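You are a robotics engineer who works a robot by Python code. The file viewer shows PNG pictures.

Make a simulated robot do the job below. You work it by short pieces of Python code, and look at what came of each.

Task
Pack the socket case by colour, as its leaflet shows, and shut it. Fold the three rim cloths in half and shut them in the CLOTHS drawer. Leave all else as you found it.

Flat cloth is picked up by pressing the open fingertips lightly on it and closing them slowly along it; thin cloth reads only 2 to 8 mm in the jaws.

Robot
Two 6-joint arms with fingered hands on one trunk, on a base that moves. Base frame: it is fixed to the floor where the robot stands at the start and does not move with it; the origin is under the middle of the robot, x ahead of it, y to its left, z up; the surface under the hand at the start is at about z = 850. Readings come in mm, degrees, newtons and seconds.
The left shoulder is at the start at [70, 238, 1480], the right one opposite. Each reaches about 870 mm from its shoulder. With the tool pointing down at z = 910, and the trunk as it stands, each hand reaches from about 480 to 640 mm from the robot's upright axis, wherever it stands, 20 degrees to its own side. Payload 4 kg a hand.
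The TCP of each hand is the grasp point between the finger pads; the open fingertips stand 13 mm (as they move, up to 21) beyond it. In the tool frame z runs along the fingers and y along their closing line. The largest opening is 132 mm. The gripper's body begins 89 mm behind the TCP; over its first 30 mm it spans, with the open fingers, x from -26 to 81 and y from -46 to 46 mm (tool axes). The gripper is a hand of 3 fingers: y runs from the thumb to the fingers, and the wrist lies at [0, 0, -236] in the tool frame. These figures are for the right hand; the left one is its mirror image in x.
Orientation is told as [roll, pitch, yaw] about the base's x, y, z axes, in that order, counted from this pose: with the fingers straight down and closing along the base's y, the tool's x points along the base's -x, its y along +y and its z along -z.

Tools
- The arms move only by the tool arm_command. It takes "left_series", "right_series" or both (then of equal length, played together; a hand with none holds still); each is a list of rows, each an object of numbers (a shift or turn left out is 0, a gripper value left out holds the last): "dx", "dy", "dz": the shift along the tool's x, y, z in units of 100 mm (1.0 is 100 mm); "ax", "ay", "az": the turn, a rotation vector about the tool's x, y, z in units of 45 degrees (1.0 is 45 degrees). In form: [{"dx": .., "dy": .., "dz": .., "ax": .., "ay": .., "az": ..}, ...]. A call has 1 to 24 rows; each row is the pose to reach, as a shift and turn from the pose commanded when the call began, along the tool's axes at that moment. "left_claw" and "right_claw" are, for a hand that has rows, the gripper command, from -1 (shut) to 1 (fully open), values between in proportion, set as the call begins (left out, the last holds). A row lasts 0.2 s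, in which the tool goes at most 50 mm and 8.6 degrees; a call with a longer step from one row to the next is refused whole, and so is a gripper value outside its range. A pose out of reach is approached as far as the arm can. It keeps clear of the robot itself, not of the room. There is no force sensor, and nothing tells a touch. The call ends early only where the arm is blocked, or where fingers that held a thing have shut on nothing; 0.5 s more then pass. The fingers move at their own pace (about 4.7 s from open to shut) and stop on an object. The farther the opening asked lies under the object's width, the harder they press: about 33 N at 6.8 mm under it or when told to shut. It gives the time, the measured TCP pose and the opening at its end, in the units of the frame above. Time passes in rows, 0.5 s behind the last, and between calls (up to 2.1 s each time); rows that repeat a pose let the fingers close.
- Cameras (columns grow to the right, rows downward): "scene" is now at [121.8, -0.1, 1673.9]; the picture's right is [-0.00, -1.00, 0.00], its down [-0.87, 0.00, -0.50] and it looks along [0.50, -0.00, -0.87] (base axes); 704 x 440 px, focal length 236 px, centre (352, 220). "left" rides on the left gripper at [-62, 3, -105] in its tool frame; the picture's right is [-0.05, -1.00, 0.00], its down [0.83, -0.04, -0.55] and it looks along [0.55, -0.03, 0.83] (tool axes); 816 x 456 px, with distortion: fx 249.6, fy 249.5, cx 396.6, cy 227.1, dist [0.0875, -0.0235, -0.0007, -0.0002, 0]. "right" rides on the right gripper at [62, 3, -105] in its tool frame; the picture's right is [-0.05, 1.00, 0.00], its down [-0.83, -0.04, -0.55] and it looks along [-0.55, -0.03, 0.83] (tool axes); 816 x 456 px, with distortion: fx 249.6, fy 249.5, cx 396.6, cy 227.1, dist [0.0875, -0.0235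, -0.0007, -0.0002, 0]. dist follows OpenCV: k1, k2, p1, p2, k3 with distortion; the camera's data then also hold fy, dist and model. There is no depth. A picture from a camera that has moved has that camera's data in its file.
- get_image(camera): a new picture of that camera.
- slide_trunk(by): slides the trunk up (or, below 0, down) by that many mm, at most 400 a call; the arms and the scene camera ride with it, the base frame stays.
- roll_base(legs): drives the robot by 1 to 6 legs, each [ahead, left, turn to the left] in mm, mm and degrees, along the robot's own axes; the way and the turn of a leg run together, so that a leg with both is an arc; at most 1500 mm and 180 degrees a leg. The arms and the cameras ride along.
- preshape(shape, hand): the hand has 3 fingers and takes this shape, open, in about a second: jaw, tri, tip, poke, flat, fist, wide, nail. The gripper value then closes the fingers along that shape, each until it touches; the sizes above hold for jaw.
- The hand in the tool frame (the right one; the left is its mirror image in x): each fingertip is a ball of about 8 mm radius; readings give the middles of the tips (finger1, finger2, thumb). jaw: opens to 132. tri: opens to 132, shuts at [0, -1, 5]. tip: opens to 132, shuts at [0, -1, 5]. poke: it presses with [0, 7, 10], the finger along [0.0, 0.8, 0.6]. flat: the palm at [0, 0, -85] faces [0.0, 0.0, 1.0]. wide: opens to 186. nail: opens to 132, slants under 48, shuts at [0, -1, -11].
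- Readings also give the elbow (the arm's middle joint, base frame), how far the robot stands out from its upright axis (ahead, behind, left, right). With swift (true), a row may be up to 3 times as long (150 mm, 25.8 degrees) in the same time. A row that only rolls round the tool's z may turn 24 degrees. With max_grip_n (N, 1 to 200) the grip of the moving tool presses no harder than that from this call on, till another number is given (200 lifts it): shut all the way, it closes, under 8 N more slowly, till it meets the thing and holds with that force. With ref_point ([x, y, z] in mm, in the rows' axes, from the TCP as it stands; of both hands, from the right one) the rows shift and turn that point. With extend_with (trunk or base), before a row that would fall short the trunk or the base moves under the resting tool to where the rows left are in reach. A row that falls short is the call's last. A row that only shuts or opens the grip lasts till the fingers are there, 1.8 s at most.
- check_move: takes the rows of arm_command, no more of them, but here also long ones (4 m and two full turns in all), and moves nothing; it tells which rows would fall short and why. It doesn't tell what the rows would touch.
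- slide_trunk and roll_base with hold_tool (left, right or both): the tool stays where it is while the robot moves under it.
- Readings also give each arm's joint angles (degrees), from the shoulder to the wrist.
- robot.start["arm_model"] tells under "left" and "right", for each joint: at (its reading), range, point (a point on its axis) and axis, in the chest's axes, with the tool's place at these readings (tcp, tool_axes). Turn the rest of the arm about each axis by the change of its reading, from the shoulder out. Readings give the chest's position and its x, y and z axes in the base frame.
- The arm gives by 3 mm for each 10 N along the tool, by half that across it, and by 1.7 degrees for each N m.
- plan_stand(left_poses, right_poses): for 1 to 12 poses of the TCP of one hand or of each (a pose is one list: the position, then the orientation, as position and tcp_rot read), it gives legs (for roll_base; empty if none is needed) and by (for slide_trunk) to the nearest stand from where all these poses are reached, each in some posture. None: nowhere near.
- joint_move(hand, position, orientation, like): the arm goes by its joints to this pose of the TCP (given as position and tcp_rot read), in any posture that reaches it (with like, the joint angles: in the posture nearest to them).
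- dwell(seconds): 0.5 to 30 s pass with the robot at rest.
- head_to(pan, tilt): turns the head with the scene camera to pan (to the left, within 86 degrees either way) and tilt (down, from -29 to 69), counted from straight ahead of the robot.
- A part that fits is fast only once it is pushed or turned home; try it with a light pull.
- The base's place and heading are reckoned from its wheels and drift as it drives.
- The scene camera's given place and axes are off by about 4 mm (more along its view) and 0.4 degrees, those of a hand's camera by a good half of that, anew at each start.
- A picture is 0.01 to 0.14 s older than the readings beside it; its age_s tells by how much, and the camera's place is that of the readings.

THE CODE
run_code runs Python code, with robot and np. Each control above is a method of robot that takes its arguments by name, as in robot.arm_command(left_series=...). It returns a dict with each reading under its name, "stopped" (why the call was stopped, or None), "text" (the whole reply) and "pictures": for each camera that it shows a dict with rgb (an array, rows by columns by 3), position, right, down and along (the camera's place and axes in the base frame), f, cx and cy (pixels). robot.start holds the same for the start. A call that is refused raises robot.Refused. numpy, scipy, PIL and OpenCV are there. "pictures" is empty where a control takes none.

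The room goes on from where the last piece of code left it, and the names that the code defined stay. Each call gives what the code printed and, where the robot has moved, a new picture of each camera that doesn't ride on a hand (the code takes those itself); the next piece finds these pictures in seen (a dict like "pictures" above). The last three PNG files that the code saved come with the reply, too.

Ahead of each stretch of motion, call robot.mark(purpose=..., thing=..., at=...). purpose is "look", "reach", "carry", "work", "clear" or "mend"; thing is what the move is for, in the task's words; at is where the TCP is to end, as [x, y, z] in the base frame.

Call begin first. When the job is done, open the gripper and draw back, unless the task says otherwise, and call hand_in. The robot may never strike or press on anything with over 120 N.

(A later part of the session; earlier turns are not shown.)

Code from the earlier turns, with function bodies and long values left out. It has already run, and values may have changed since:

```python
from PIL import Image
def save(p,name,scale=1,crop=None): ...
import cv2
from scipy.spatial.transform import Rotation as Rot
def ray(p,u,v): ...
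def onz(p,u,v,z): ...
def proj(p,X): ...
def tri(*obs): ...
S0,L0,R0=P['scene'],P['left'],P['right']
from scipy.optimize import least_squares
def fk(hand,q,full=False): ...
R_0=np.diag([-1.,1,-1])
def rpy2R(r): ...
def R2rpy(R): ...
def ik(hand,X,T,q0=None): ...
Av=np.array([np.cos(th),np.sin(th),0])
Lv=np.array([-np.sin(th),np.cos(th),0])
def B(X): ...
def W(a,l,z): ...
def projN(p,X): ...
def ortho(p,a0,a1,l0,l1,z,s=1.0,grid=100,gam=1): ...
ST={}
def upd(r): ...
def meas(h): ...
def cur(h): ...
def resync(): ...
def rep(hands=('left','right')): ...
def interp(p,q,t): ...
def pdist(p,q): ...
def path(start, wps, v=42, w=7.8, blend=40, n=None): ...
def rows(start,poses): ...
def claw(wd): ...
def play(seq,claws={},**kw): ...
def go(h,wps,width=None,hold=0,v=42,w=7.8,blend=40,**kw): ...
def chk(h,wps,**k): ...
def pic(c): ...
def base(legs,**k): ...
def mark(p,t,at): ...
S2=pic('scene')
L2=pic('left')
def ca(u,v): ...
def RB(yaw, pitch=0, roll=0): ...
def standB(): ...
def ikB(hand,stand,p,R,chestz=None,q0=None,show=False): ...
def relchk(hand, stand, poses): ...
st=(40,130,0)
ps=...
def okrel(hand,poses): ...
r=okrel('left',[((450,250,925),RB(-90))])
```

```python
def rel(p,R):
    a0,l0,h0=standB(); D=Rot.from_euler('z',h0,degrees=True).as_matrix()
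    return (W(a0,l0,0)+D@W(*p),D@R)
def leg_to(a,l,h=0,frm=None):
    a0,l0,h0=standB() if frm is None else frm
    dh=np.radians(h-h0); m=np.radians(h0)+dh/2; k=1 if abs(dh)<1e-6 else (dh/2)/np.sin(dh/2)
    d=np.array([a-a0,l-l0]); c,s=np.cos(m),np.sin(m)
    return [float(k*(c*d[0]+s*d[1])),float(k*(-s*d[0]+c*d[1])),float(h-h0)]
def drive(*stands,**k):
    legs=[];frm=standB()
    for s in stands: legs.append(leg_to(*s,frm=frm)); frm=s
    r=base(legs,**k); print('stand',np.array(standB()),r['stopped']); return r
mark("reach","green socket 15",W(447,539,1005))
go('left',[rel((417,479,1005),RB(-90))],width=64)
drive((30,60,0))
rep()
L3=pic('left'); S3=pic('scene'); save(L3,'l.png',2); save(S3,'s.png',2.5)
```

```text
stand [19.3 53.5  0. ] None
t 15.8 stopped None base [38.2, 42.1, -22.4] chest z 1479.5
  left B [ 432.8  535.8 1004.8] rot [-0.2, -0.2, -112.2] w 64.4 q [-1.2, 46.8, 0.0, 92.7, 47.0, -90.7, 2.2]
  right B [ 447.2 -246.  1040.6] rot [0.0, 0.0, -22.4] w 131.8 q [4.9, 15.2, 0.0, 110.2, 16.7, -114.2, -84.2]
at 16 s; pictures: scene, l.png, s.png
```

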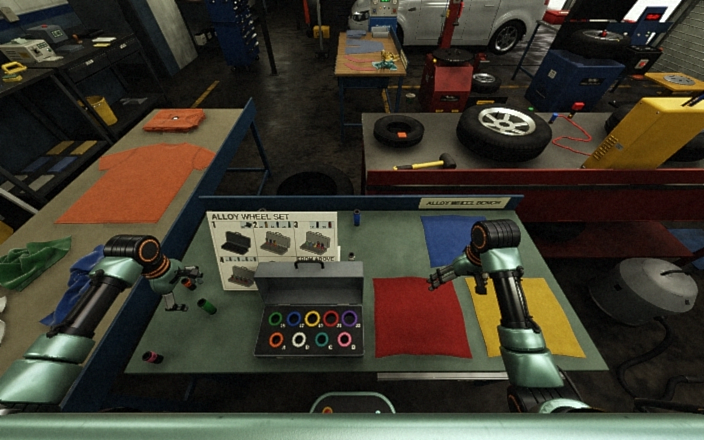

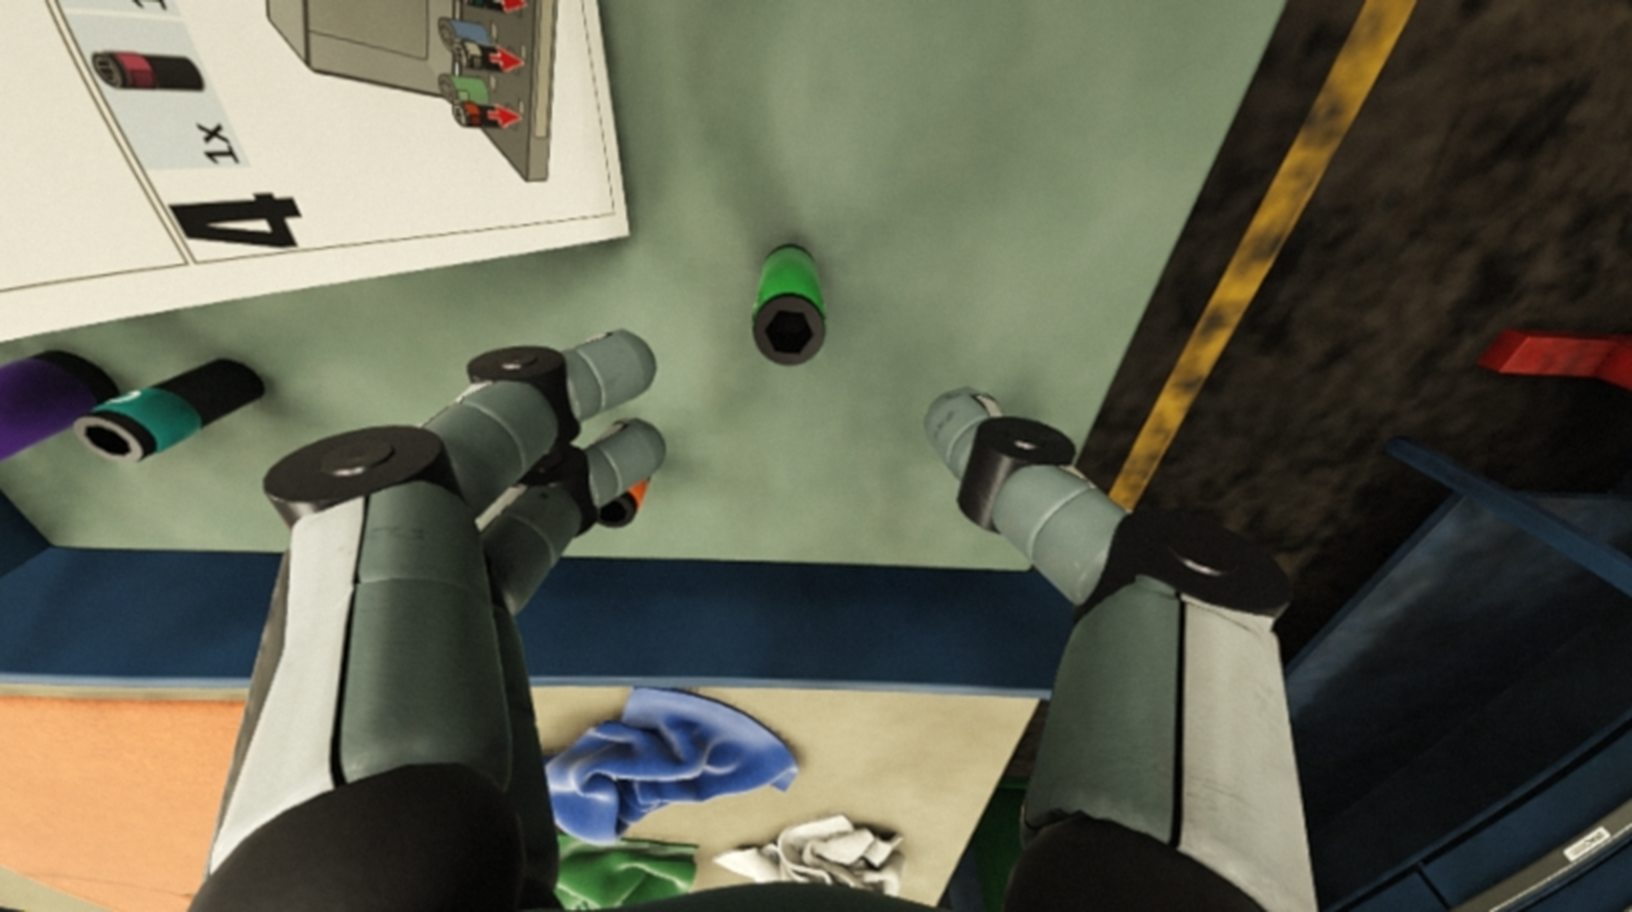

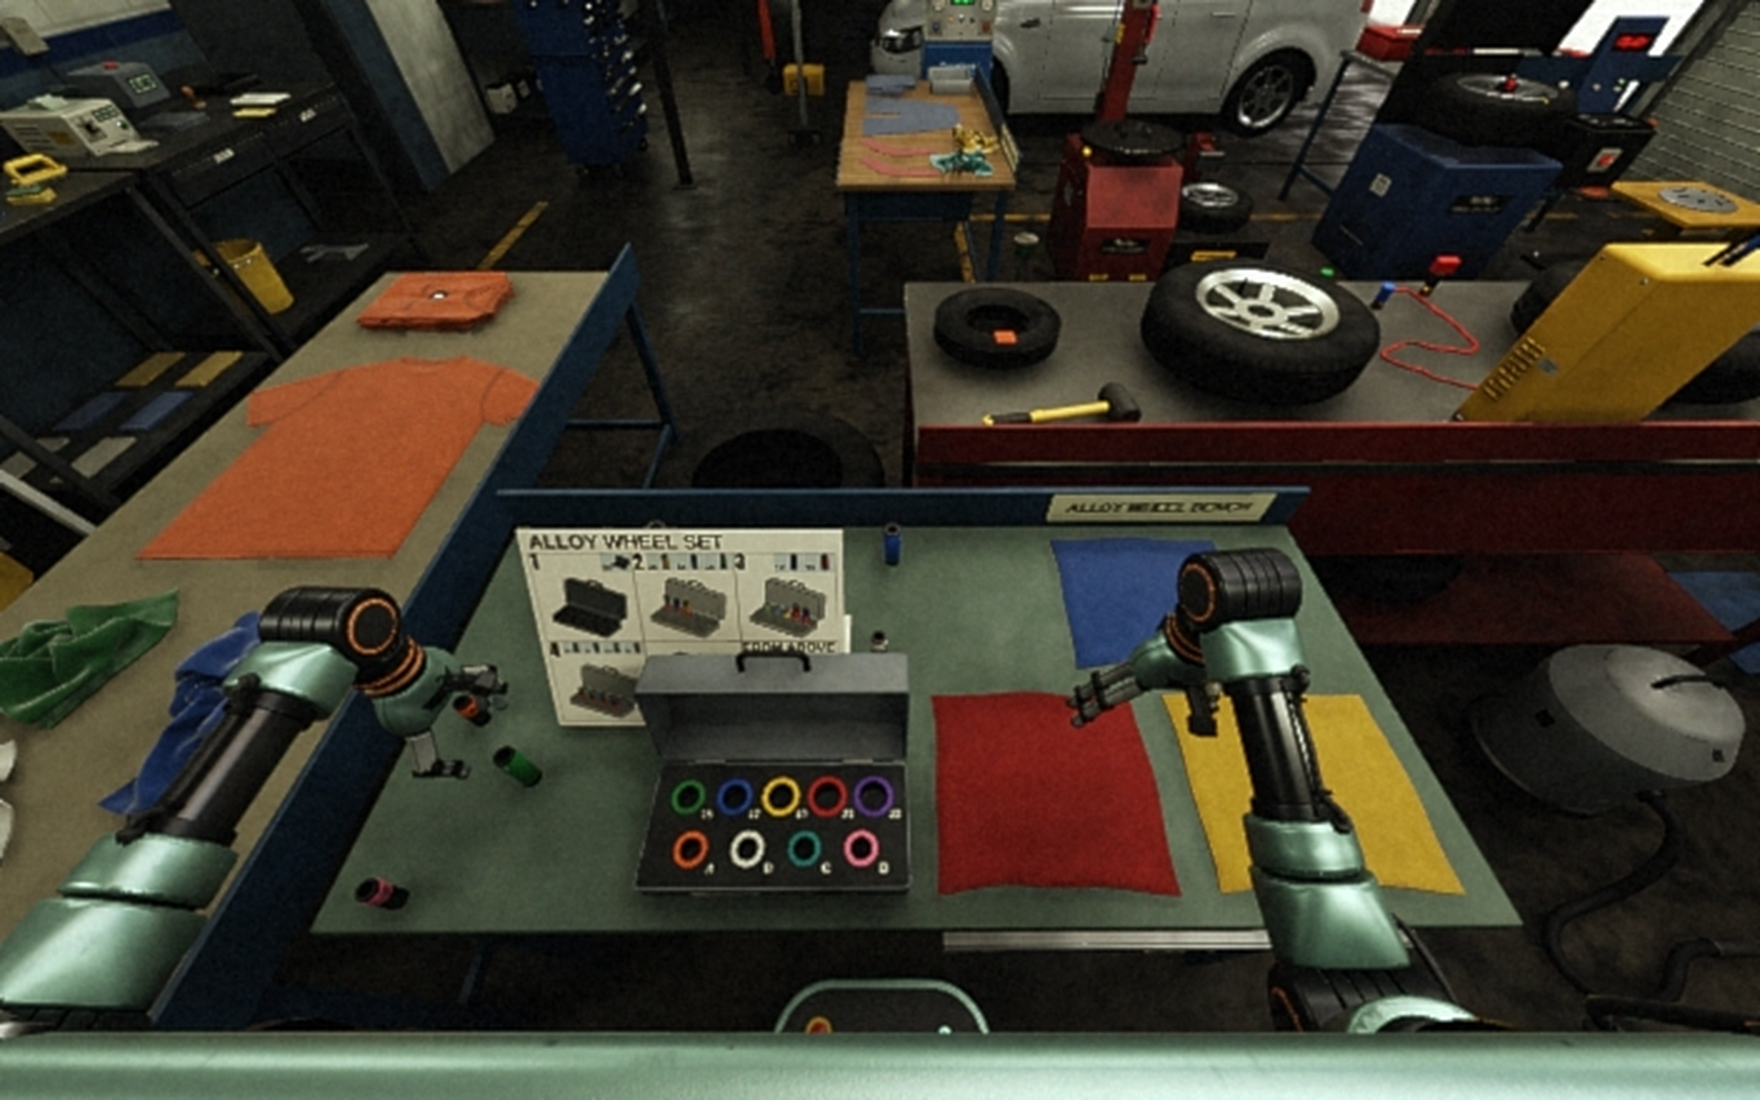

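```python
from scipy.ndimage import map_coordinates, gaussian_filter
PO=0.0  # pixel-centre offset
def pj(p,X):
    u,v=projN(p,np.atleast_2d(np.array(X,float))); return np.stack([u,v],-1)
def frame(ax):
    ax=ax/np.linalg.norm(ax); e1=np.cross(ax,[1,0,0.] if abs(ax[0])<.9 else [0,1.,0]); e1/=np.linalg.norm(e1); return e1,np.cross(ax,e1),ax
def circ(c,r,ang,ax=np.array([0,0,1.])):
    e1,e2,_=frame(ax); return c+r*(np.cos(ang)[:,None]*e1+np.sin(ang)[:,None]*e2)
def cylpts(p,bot,ax,r,h,parts='tsb',srange=(.1,.9),rb=None):
    e1,e2,ax=frame(ax); d=np.array(p['position'])-bot; dx,dy=d@e1,d@e2; D=np.hypot(dx,dy); a0=np.arctan2(dy,dx); da=np.arccos(min(1,r/D))
    segs=[]
    if 't' in parts: segs.append(circ(bot+ax*h,r,np.linspace(a0+da,a0+2*np.pi-da,24),ax))
    if 'T' in parts: segs.append(circ(bot+ax*h,r,np.linspace(a0-da,a0+da,20),ax))
    if 's' in parts:
        for s in(-1,1): segs.append(circ(bot,r,np.array([a0+s*da]),ax)+np.linspace(srange[0],srange[1],14)[:,None]*h*ax)
    if 'b' in parts: segs.append(circ(bot,r if rb is None else rb,np.linspace(a0-da*.8,a0+da*.8,16),ax))
    return segs
def edgefit(p,model,x0,win=(5,3,2,1.5),prior=None):
    im=np.asarray(p['rgb']).astype(float); im=gaussian_filter(np.sqrt(im)*16,(.6,.6,0)); x=np.array(x0,float)
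    for w in win:
        segs=[pj(p,s) for s in model(x)]
        N=np.vstack([np.gradient(s,axis=0)[:,::-1]*[1,-1] for s in segs]); N/=np.linalg.norm(N,axis=1)[:,None]+1e-9
        U=np.vstack(segs); t=np.arange(-w-.5,w+.51,.125)
        Q=U[:,None]+t[None,:,None]*N[:,None]
        pr=np.stack([map_coordinates(im[...,c],[Q[...,1]-.5+PO,Q[...,0]-.5+PO],order=3,mode='nearest') for c in range(3)],-1)
        g=np.linalg.norm(pr[:,8:]-pr[:,:-8],axis=-1); k=g.argmax(1); E=U+t[4:-4][k][:,None]*N; wt=np.clip(g.max(1)/15,0,1)
        def f(z):
            e=wt*np.sum((np.vstack([pj(p,s) for s in model(z)])-E)*N,1)
            return e if prior is None else np.r_[e,prior(z)]
        s=least_squares(f,x,loss='soft_l1',f_scale=.3); x=s.x
    return x,float(np.median(np.abs(s.fun))),E
def show(p,segs,name,E=None,pad=30,sc=6,gam=1):
    U=np.vstack([pj(p,s) for s in segs]); x0,y0=np.maximum(U.min(0)-pad,0).astype(int); x1,y1=np.minimum(U.max(0)+pad,[p['rgb'].shape[1],p['rgb'].shape[0]]).astype(int)
    sc=min(sc,1300/(x1-x0),1000/(y1-y0))
    im=cv2.resize(((np.asarray(p['rgb'])[y0:y1,x0:x1]/255.)**gam*255).astype(np.uint8),None,fx=sc,fy=sc,interpolation=cv2.INTER_CUBIC)
    for u in U: cv2.circle(im,tuple(int(round(a)) for a in (u-[x0,y0])*sc),2,(255,0,255),-1)
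    if E is not None:
        for u in E: cv2.circle(im,tuple(int(round(a)) for a in (u-[x0,y0])*sc),1,(0,255,255),-1)
    Image.fromarray(im).save(name)
Z=np.array([0,0,1.])
print(B(onz(L3,395,164.5,935)),B(onz(L3,395,121.5,850)),B(L3['position']))
t=B(onz(L3,395,164.5,935))
m=lambda x: cylpts(L3,W(x[0],x[1],850),Z,x[2],x[3],'tTsb')
x,e,E=edgefit(L3,m,[t[0],t[1],13,85]); print(x,e); show(L3,m(x),'a.png',E,sc=8)
print('scene',B(onz(S3,505/2.5,754/2.5,935)),B(tri((S3,505/2.5,754/2.5),(L3,395,164.5))[0]))
print('behind',B(onz(S3,657/2.5,528/2.5,935)))
print('teal',B(onz(L3,110/2,437/2,915)),'purple base',B(onz(L3,70/2,385/2,850)))
# knuckles in the tool frame
Tp,TR=meas('left')
for u,v,xx in [(355,458,-23),(518,358,-21),(1205,560,-12),(1025,440,-10)]:
    o,d=ray(L3,u/2,v/2); o=TR.T@(o-Tp); d=TR.T@d; print(o+d*(xx-o[0])/d[0])
print(ST['left_fingertips'])
```

```text
[433.7 535.4 935. ] [434.3 523.4 850. ] [ 436.9  473.6 1109.8]
[433.8 536.9  13.3  82.5] 0.20580775649639765
scene [436.  535.8 935. ] [434.  533.4 939.5]
behind [826.  434.3 935. ]
teal [716.5 609.3 915. ] purple base [809.7 622.3 850. ]
[-23.   56.  -50.6]
[-21.   53.5 -13.6]
[-12.  -57.8 -51.4]
[-10.  -46.8 -16.9]
[[-12.8, 39.8, 5.1], [11.9, 40.0, 4.5], [0.4, -41.0, 4.2]]
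at 16 s; pictures: a.png
```

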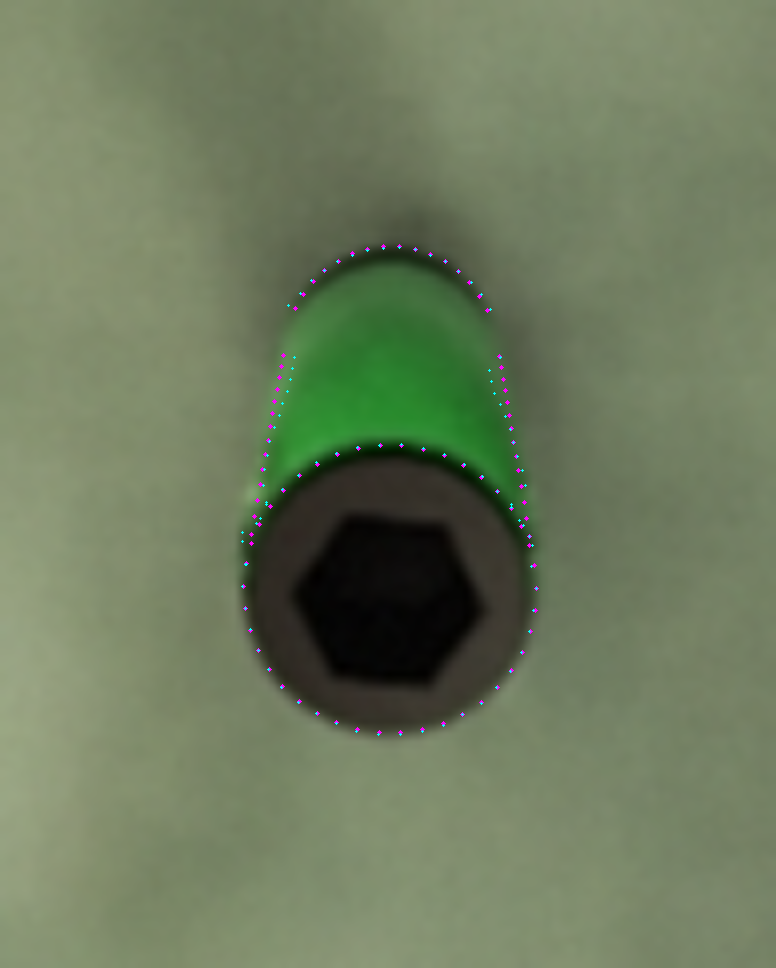

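```python
def tipsegs(p,h):
    Tp,TR=meas(h); segs=[]
    for t in ST[h+'_fingertips']:
        c=Tp+TR@np.array(t); segs.append(circ(c,8,np.linspace(0,2*np.pi,30),c-p['position']))
    return segs
show(L3,tipsegs(L3,'left'),'b.png')
mark("reach","green socket 15",W(432.5,536.9,922))
go('left',[(W(432.5,536.9,922),RB(-90))],width=50,v=30)
def grip(h,n=20,wd=0,rows_=1,**k):
    r=play({h:[cur(h)]*rows_},{h:claw(wd)},max_grip_n=n,**k); print('grip',ST[h+'_grip_width'],ST[h+'_fingertips'],'t',ST['time']); return r
grip('left',20)
rep(['left'])
L4=pic('left'); save(L4,'l.png',2)
```

```text
grip 17.3 [[-12.4, 14.1, 5.4], [12.0, 15.7, 5.7], [0.3, -19.1, 4.0]] t 19.7
t 19.7 stopped None base [38.2, 42.1, -22.4] chest z 1479.5
  left B [431.6 537.2 923. ] rot [-0.2, -0.2, -112.2] w 17.3 q [1.2, 37.0, 0.0, 79.3, 37.6, -82.8, -6.3]
at 20 s; pictures: scene, b.png, l.png
```

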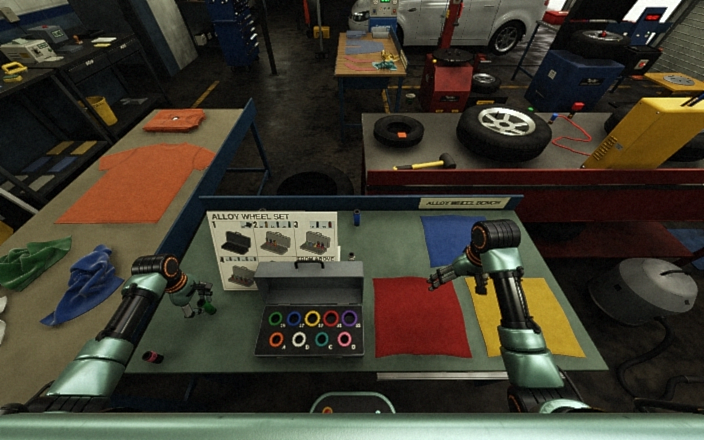

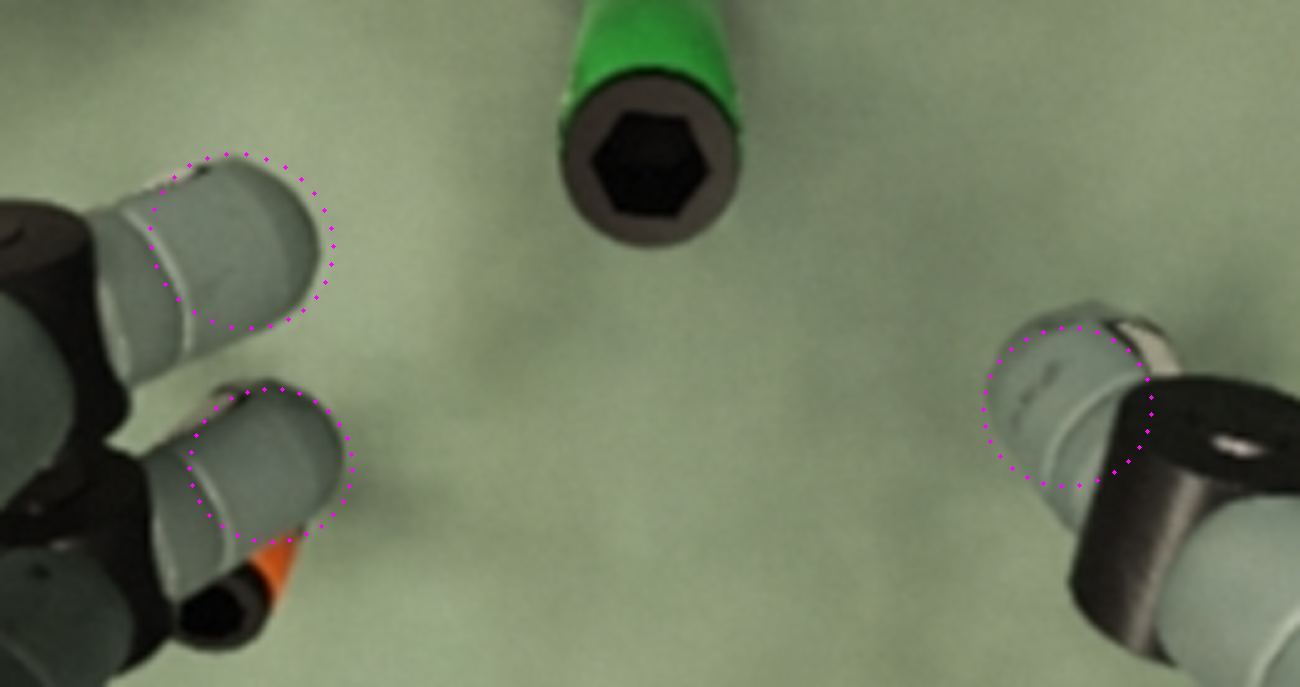

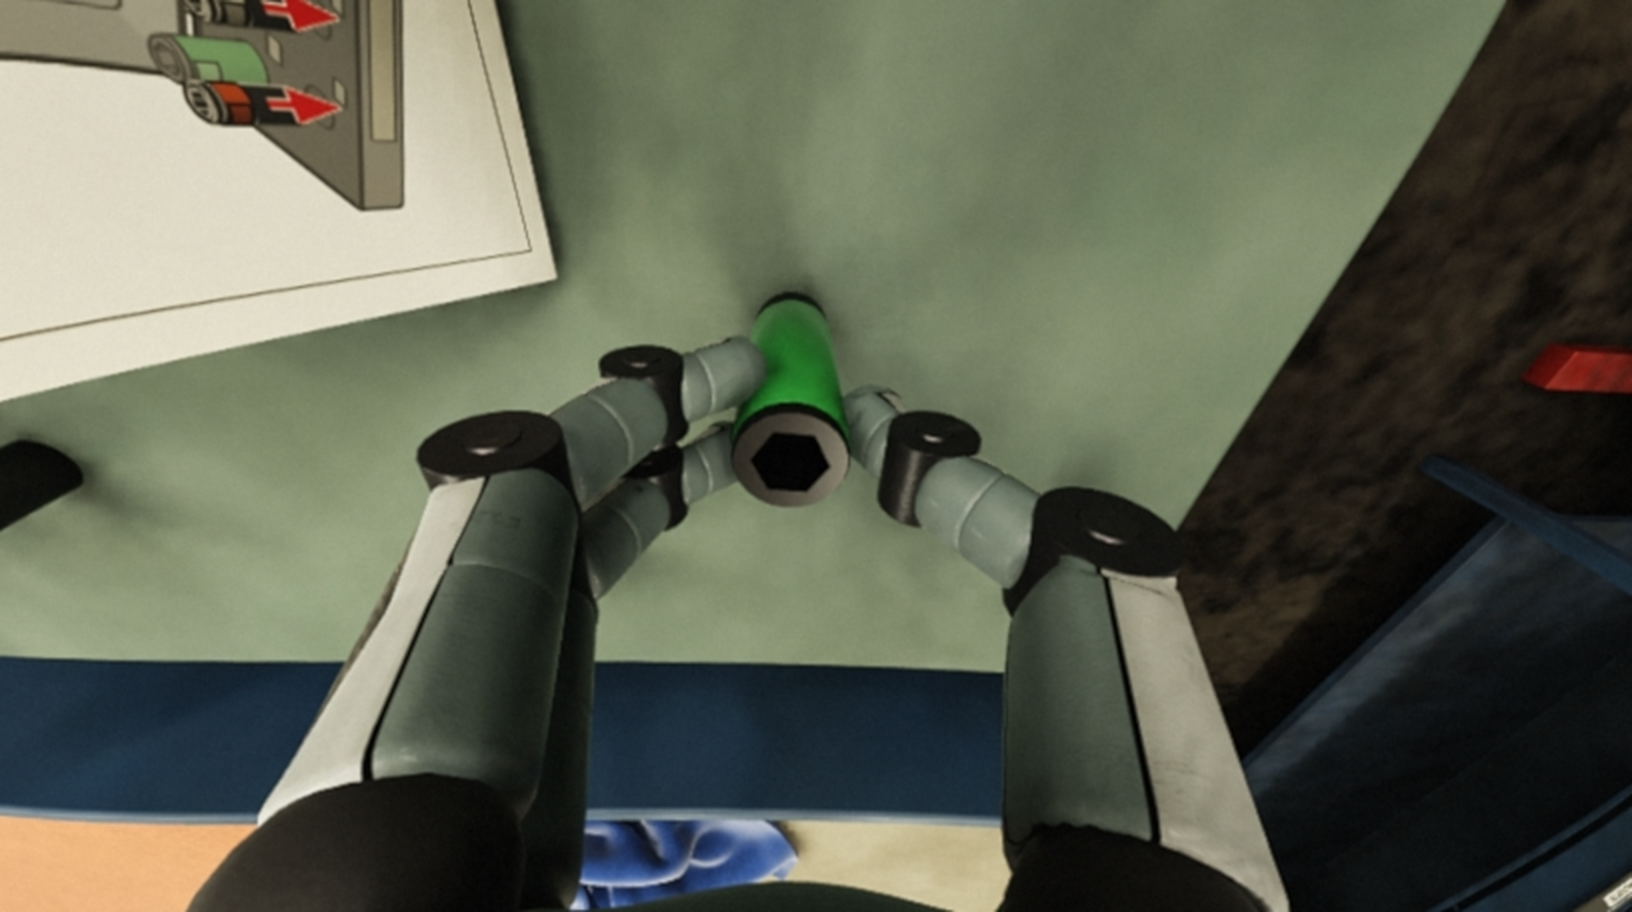

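```python
def heldfit(p,h,r,hh,x0=(0,0,0,0,73),parts='tTb',free_r=False):
    # x: bottom x,y ; top x,y ; bottom z  in the tool frame
    Tp,TR=meas(h)
    def m(x):
        bot=Tp+TR@np.array([x[0],x[1],x[4]]); ax=TR@np.array([x[2]-x[0],x[3]-x[1],-hh]); return cylpts(p,bot,ax,r,hh,parts)
    x,e,E=edgefit(p,m,x0,prior=lambda z:[(z[4]-x0[4])*.3]); return x,e,E,m
m=lambda x: cylpts(L4,W(x[0],x[1],850),Z,x[2],x[3],'tTb')
x,e,E=edgefit(L4,m,[433.8,536.9,13,84]); print('on table',x,e)
for n,(u,v) in dict(green=(688,797),purple=(874,796),orange=(690,850),pink=(862,848)).items(): print(n,B(onz(S3,u/2.5,v/2.5,888)))
g=B(onz(S3,688/2.5,797/2.5,888))
mark("carry","green socket 15",W(g[0],g[1],930))
go('left',[(W(431,537,985),RB(-90)),(W(385,400,985),RB(-90)),(W(g[0]-2,g[1],980),RB(-90))])
rep(['left'])
L5=pic('left'); save(L5,'l.png',2)
```

```text
on table [432.3 539.7  12.5  77.7] 0.42267104015095913
green [396.9 304.3 888. ]
purple [397.9  61.7 888. ]
orange [333.6 288.8 888. ]
pink [335.7  76.2 888. ]
t 22.4 stopped None base [38.2, 42.1, -22.4] chest z 1479.5
  left B [394.6 303.7 980.4] rot [0.0, 0.0, -112.1] w 17.3 q [-6.7, 3.3, 0.0, 112.9, 3.5, -106.1, 1.6]
at 22 s; pictures: scene, l.png
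```

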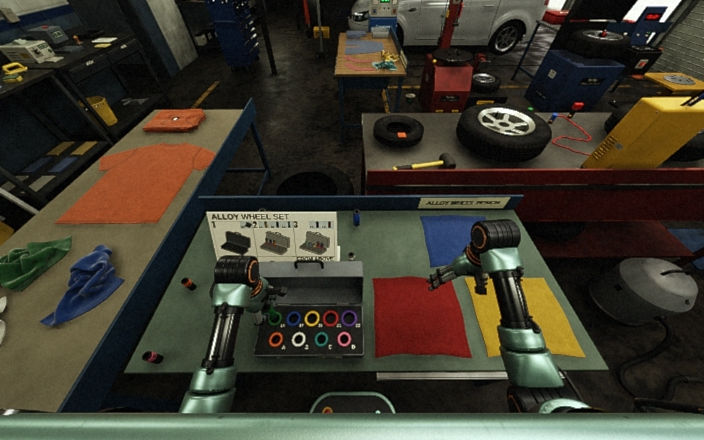

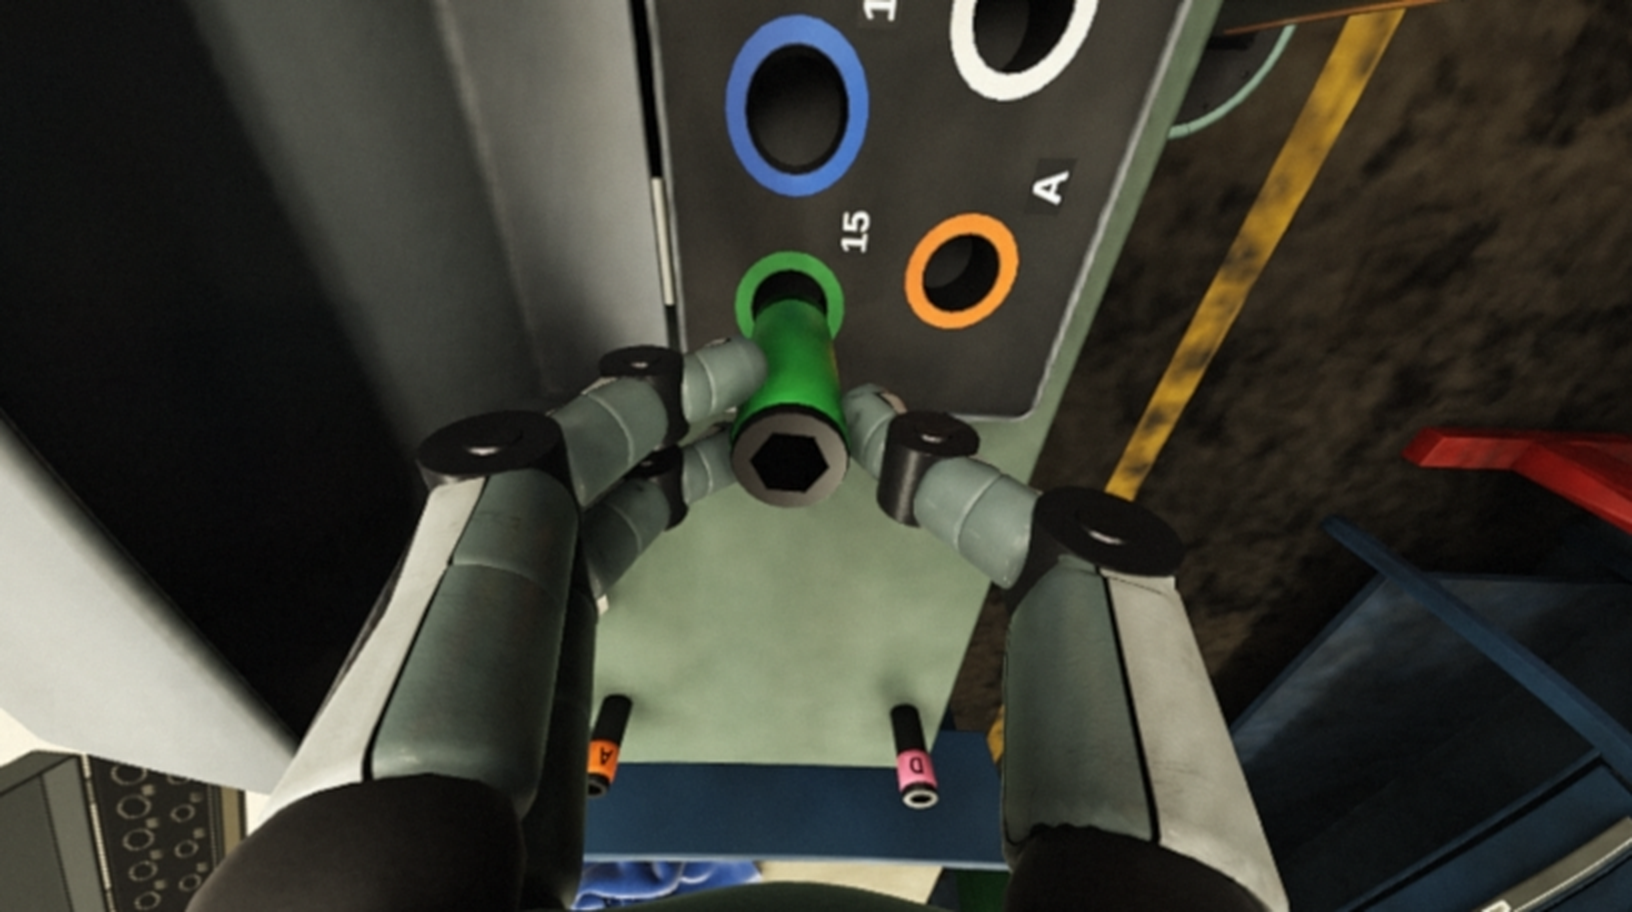

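```python
def ringsegs(c,r,z,a0=0,a1=360,n=40):
    a=np.radians(np.linspace(a0,a1,n)); return W(c[0],c[1],z)+r*(np.cos(a)[:,None]*Av+np.sin(a)[:,None]*Lv)
def ringfit(p,c,ro,ri,z,a0=0,a1=360,win=(4,2,1.5)):
    m=lambda x:[ringsegs(x,x[2],z,a0,a1),ringsegs(x,x[3],z,a0,a1)]
    x,e,E=edgefit(p,m,[c[0],c[1],ro,ri],win=win); return x,e,m(x)
names=['green','blue','yellow','red','purple','orange','white','teal','pink']
px0=dict(green=(1001,165),blue=(1114,232),yellow=(1218,290),red=(1312,342),purple=(1398,390),orange=(940,320),white=(1056,376),pink=(1260,471))
ro0=dict(green=21,blue=22,yellow=23.5,red=24.5,purple=25.5,orange=20,white=20,teal=20,pink=20)
H0={};segs=[]
for n,(u,v) in px0.items():
    x,e,s=ringfit(L0,B(onz(L0,u/2,v/2,888)),ro0[n],ro0[n]-6.5,888,win=(2.5,1.5,1)); H0[n]=x; segs+=s; print(n,x,round(e,2))
segs=[]
for n,(u,v),a in [('blue',(798,106),(0,360)),('orange',(962,271),(0,360)),('green',(789,303),(190,350))]:
    x,e,s=ringfit(L5,B(onz(L5,u/2,v/2,888)),H0[n][2],H0[n][3],888,*a); segs+=s; print('L5',n,x,round(e,2))
show(L5,segs,'a.png')
Tp,TR=meas('left')
# the held socket, from the picture at the grasp
ST_save=dict(ST); ST['left_position']=W(431.6,537.2,923); ST['left_tcp_rot']=[-.2,-.2,-112.2]
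for r_,h_ in [(13,85),(13.3,83),(12.5,85)]:
    x,e,E,m=heldfit(L4,'left',r_,h_); print(r_,h_,x,e)
x,e,E,m=heldfit(L4,'left',13,85);show(L4,m(x),'b.png',E,sc=8)
ST.update(ST_save)
```

```text
green [404.7 300.   21.3  14.7] 0.11
blue [405.1 238.3  22.7  16. ] 0.11
yellow [405.4 176.7  24.1  17.1] 0.13
red [405.8 114.9  25.3  18.3] 0.12
purple [406.2  53.1  25.9  18.9] 0.13
orange [341.2 284.2  20.5  13.5] 0.1
white [341.6 212.2  20.7  13.2] 0.13
pink [342.4  68.2  20.6  13.2] 0.13
L5 blue [397.  242.1  22.7  16.2] 0.12
L5 orange [332.4 287.6  20.5  13.8] 0.11
L5 green [396.1 303.9  21.4  14.7] 0.11
13 85 [ 2.6  0.5 -1.7  0.8 69.9] 0.35116789932674874
13.3 83 [ 7.1  0.4  6.8  0.2 84.8] 0.4147159623503369
12.5 85 [ 5.4  0.5  3.5  0.5 81.8] 0.48170369663400087
at 22 s; pictures: a.png, b.png
```

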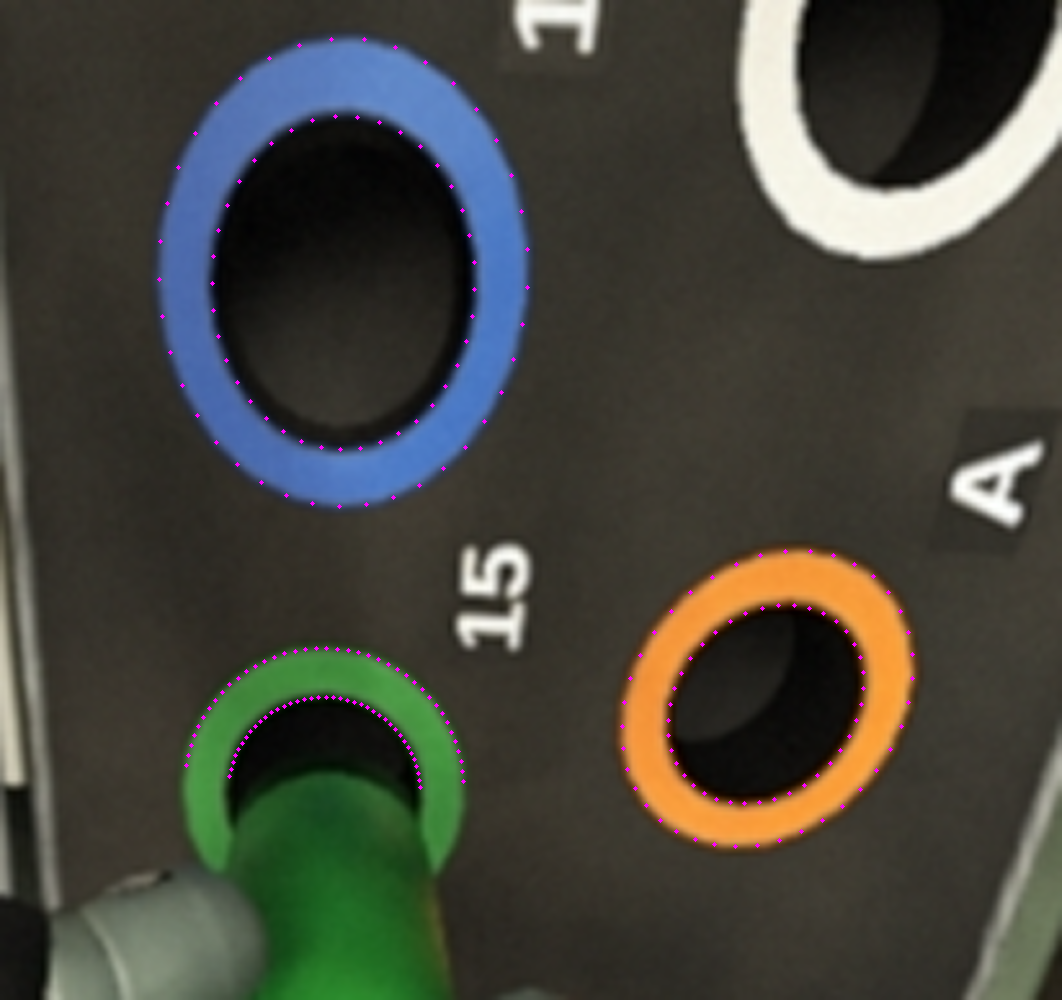

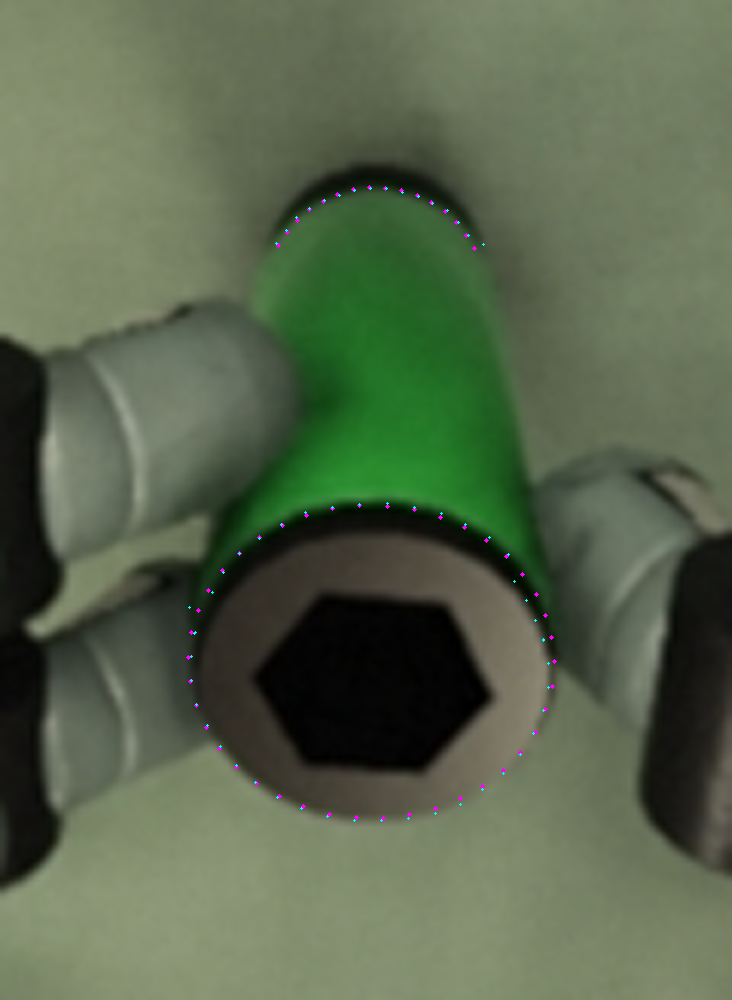

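```python
def tgt(h,a,l,z,R=None,v=None):
    # command so that the MEASURED pose ends there (takes out the present following error)
    e=cur(h)[0]-meas(h)[0]; e[2]=0
    o=(W(a,l,z)+e,cur(h)[1] if R is None else R)
    return o if v is None else o+(v,)
go('left',[tgt('left',395.6,303.6,970,v=12),tgt('left',395.6,303.6,948,v=9)],blend=3)
rep(['left']); print(ST['left_fingertips'])
L6=pic('left'); save(L6,'l.png',5,(300,100,500,280))
x,e,s=ringfit(L6,(397,242.1),22.7,16.2,888); print(x,e)
x,e,s=ringfit(L6,(332.4,287.6),20.5,13.8,888); print(x,e)
```

```text
t 23.7 stopped None base [38.2, 42.1, -22.4] chest z 1479.5
  left B [394.9 303.8 948.6] rot [0.0, -0.1, -112.2] w 17.3 q [-7.4, 3.0, 0.0, 107.8, 3.1, -100.3, 1.2]
[[-12.4, 14.1, 5.4], [12.0, 15.7, 5.7], [0.3, -19.1, 4.0]]
[396.9 242.1  22.8  16.4] 0.12234501696379613
[332.  287.9  20.6  14. ] 0.12403494449052246
at 24 s; pictures: scene, l.png
```

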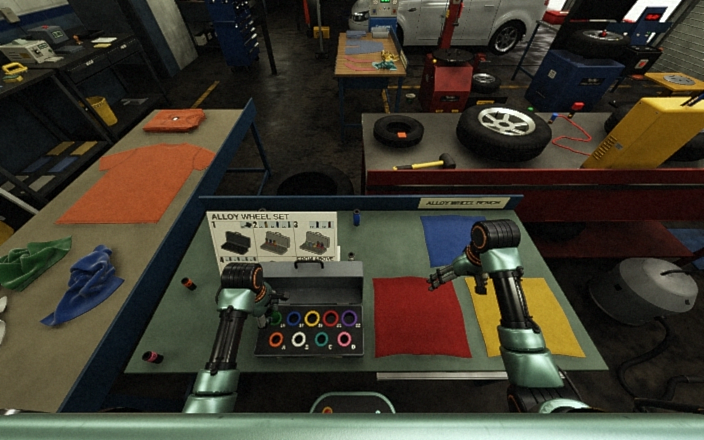

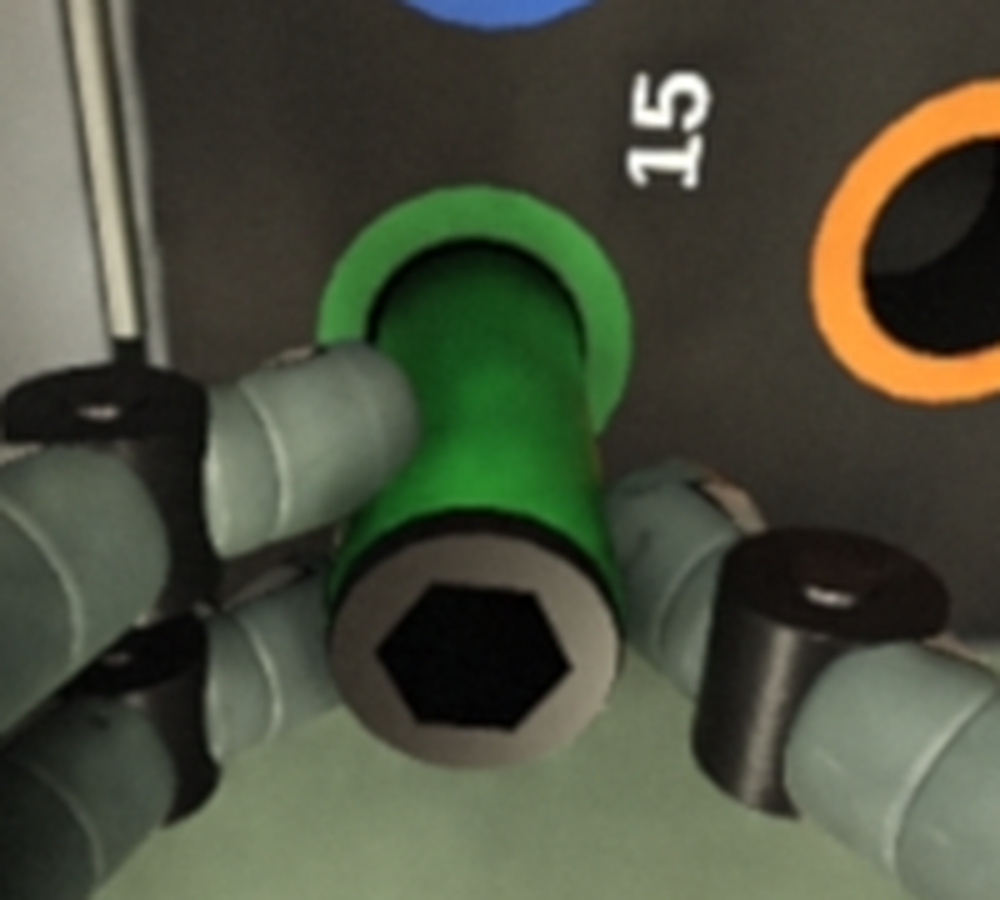

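```python
mark("work","green socket 15",W(395.6,303.6,927))
p,R=cur('left')
go('left',[(np.array([p[0],p[1],925]),R)],v=8)
rep(['left']); print(ST['left_fingertips'])
L7=pic('left'); save(L7,'l.png',5,(300,100,500,280))
```

```text
off left dB [-0.5 -0.7  3.7] ang 0.3
t 24.9 stopped None base [38.2, 42.1, -22.4] chest z 1479.7
  left B [395.3 303.5 928.7] rot [0.2, 0.0, -112.2] w 17.3 q [-7.5, 2.8, 0.0, 104.2, 2.8, -96.4, 0.9]
[[-12.4, 14.1, 5.4], [12.1, 16.2, 5.6], [0.3, -19.1, 4.0]]
at 25 s; pictures: scene, l.png
```

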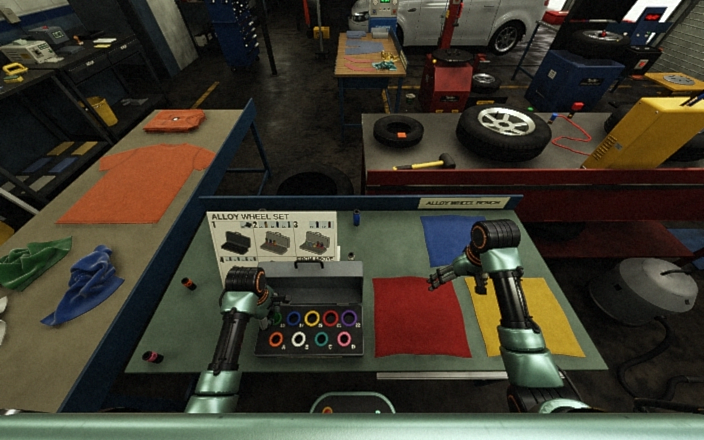

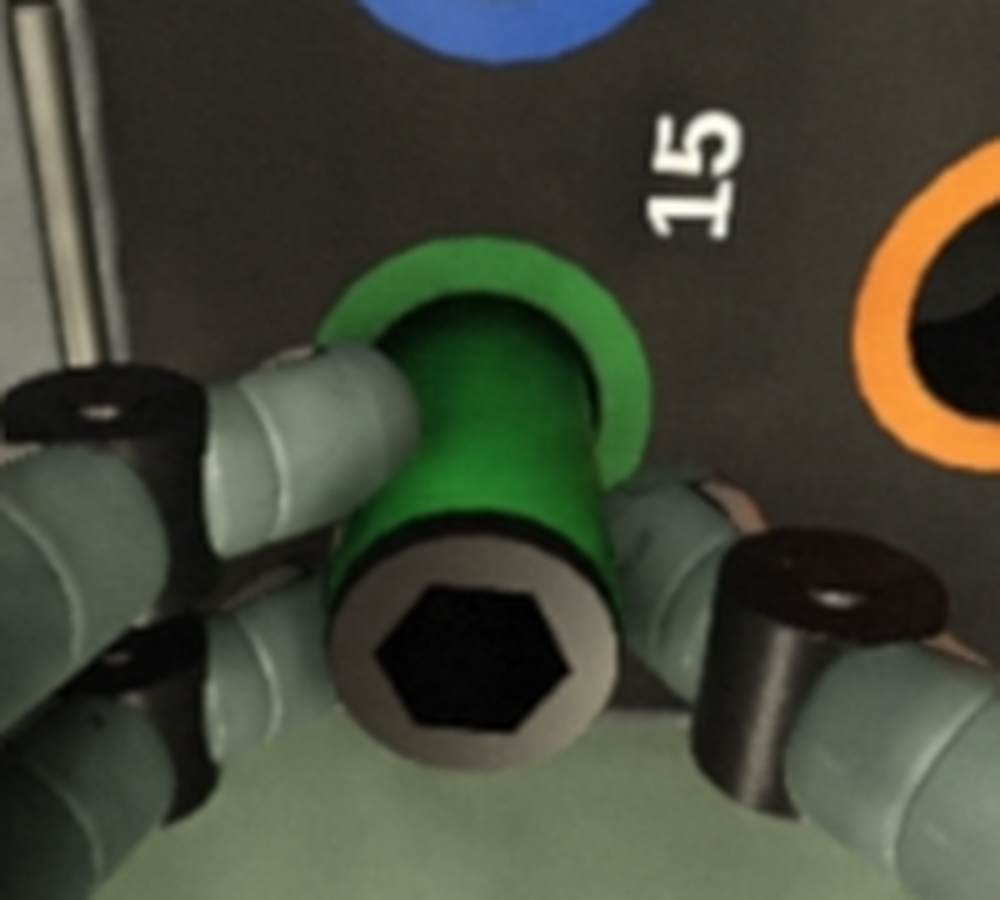

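```python
def release(h,wd=42,rows_=1):
    p,R=cur(h); m=meas(h)[0]
    return play({h:[(np.array([p[0],p[1],m[2]]),R)]*rows_},{h:claw(wd)})
mark("clear","green socket 15",W(395,304,1010))
release('left',rows_=3); print(ST['left_grip_width'],ST['time'])
b=B(cur('left')[0])
pl=path(cur('left'),[(W(b[0],b[1],985),RB(-90),30),rel((370,330,1020),RB(-60)),rel((380,440,1030),RB(0))],w=8.2)
pr=path(cur('right'),[rel((565,-225,1010),RB(-90))],n=len(pl))
mark("reach","blue socket 17 and yellow socket 19",rel((380,440,1030),RB(0))[0])
play({'left':pl,'right':pr},{'right':claw(62)})
rep()
drive((235,210,0))
rep()
S4=pic('scene'); save(S4,'s.png',2.5); L8=pic('left'); R8=pic('right'); save(R8,'r.png',2)
```

```text
38.5 25.9
t 29.8 stopped None base [38.2, 42.1, -22.4] chest z 1479.5
  left B [ 398.4  493.  1030.9] rot [-0.3, 0.1, -22.7] w 40.7 q [-10.1, 52.7, 0.0, 107.6, 51.8, -90.7, 103.7]
  right B [ 585.8 -171.5 1010.4] rot [-0.1, -0.2, -112.3] w 60.8 q [28.6, -1.6, 0.0, 73.2, -1.6, -101.8, 0.3]
stand [228.9 206.9   0. ] None
t 32.4 stopped None base [290.5, 104.1, -22.4] chest z 1479.5
  left B [ 610.2  647.9 1030.6] rot [-0.1, -0.1, -22.5] w 40.7 q [-10.5, 53.0, 0.0, 107.9, 51.7, -90.3, 104.2]
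  right B [ 796.6  -16.9 1010. ] rot [-0.1, -0.2, -112.3] w 60.8 q [28.5, -1.6, 0.0, 73.4, -1.6, -101.8, 0.3]
at 32 s; pictures: scene, s.png, r.png
```

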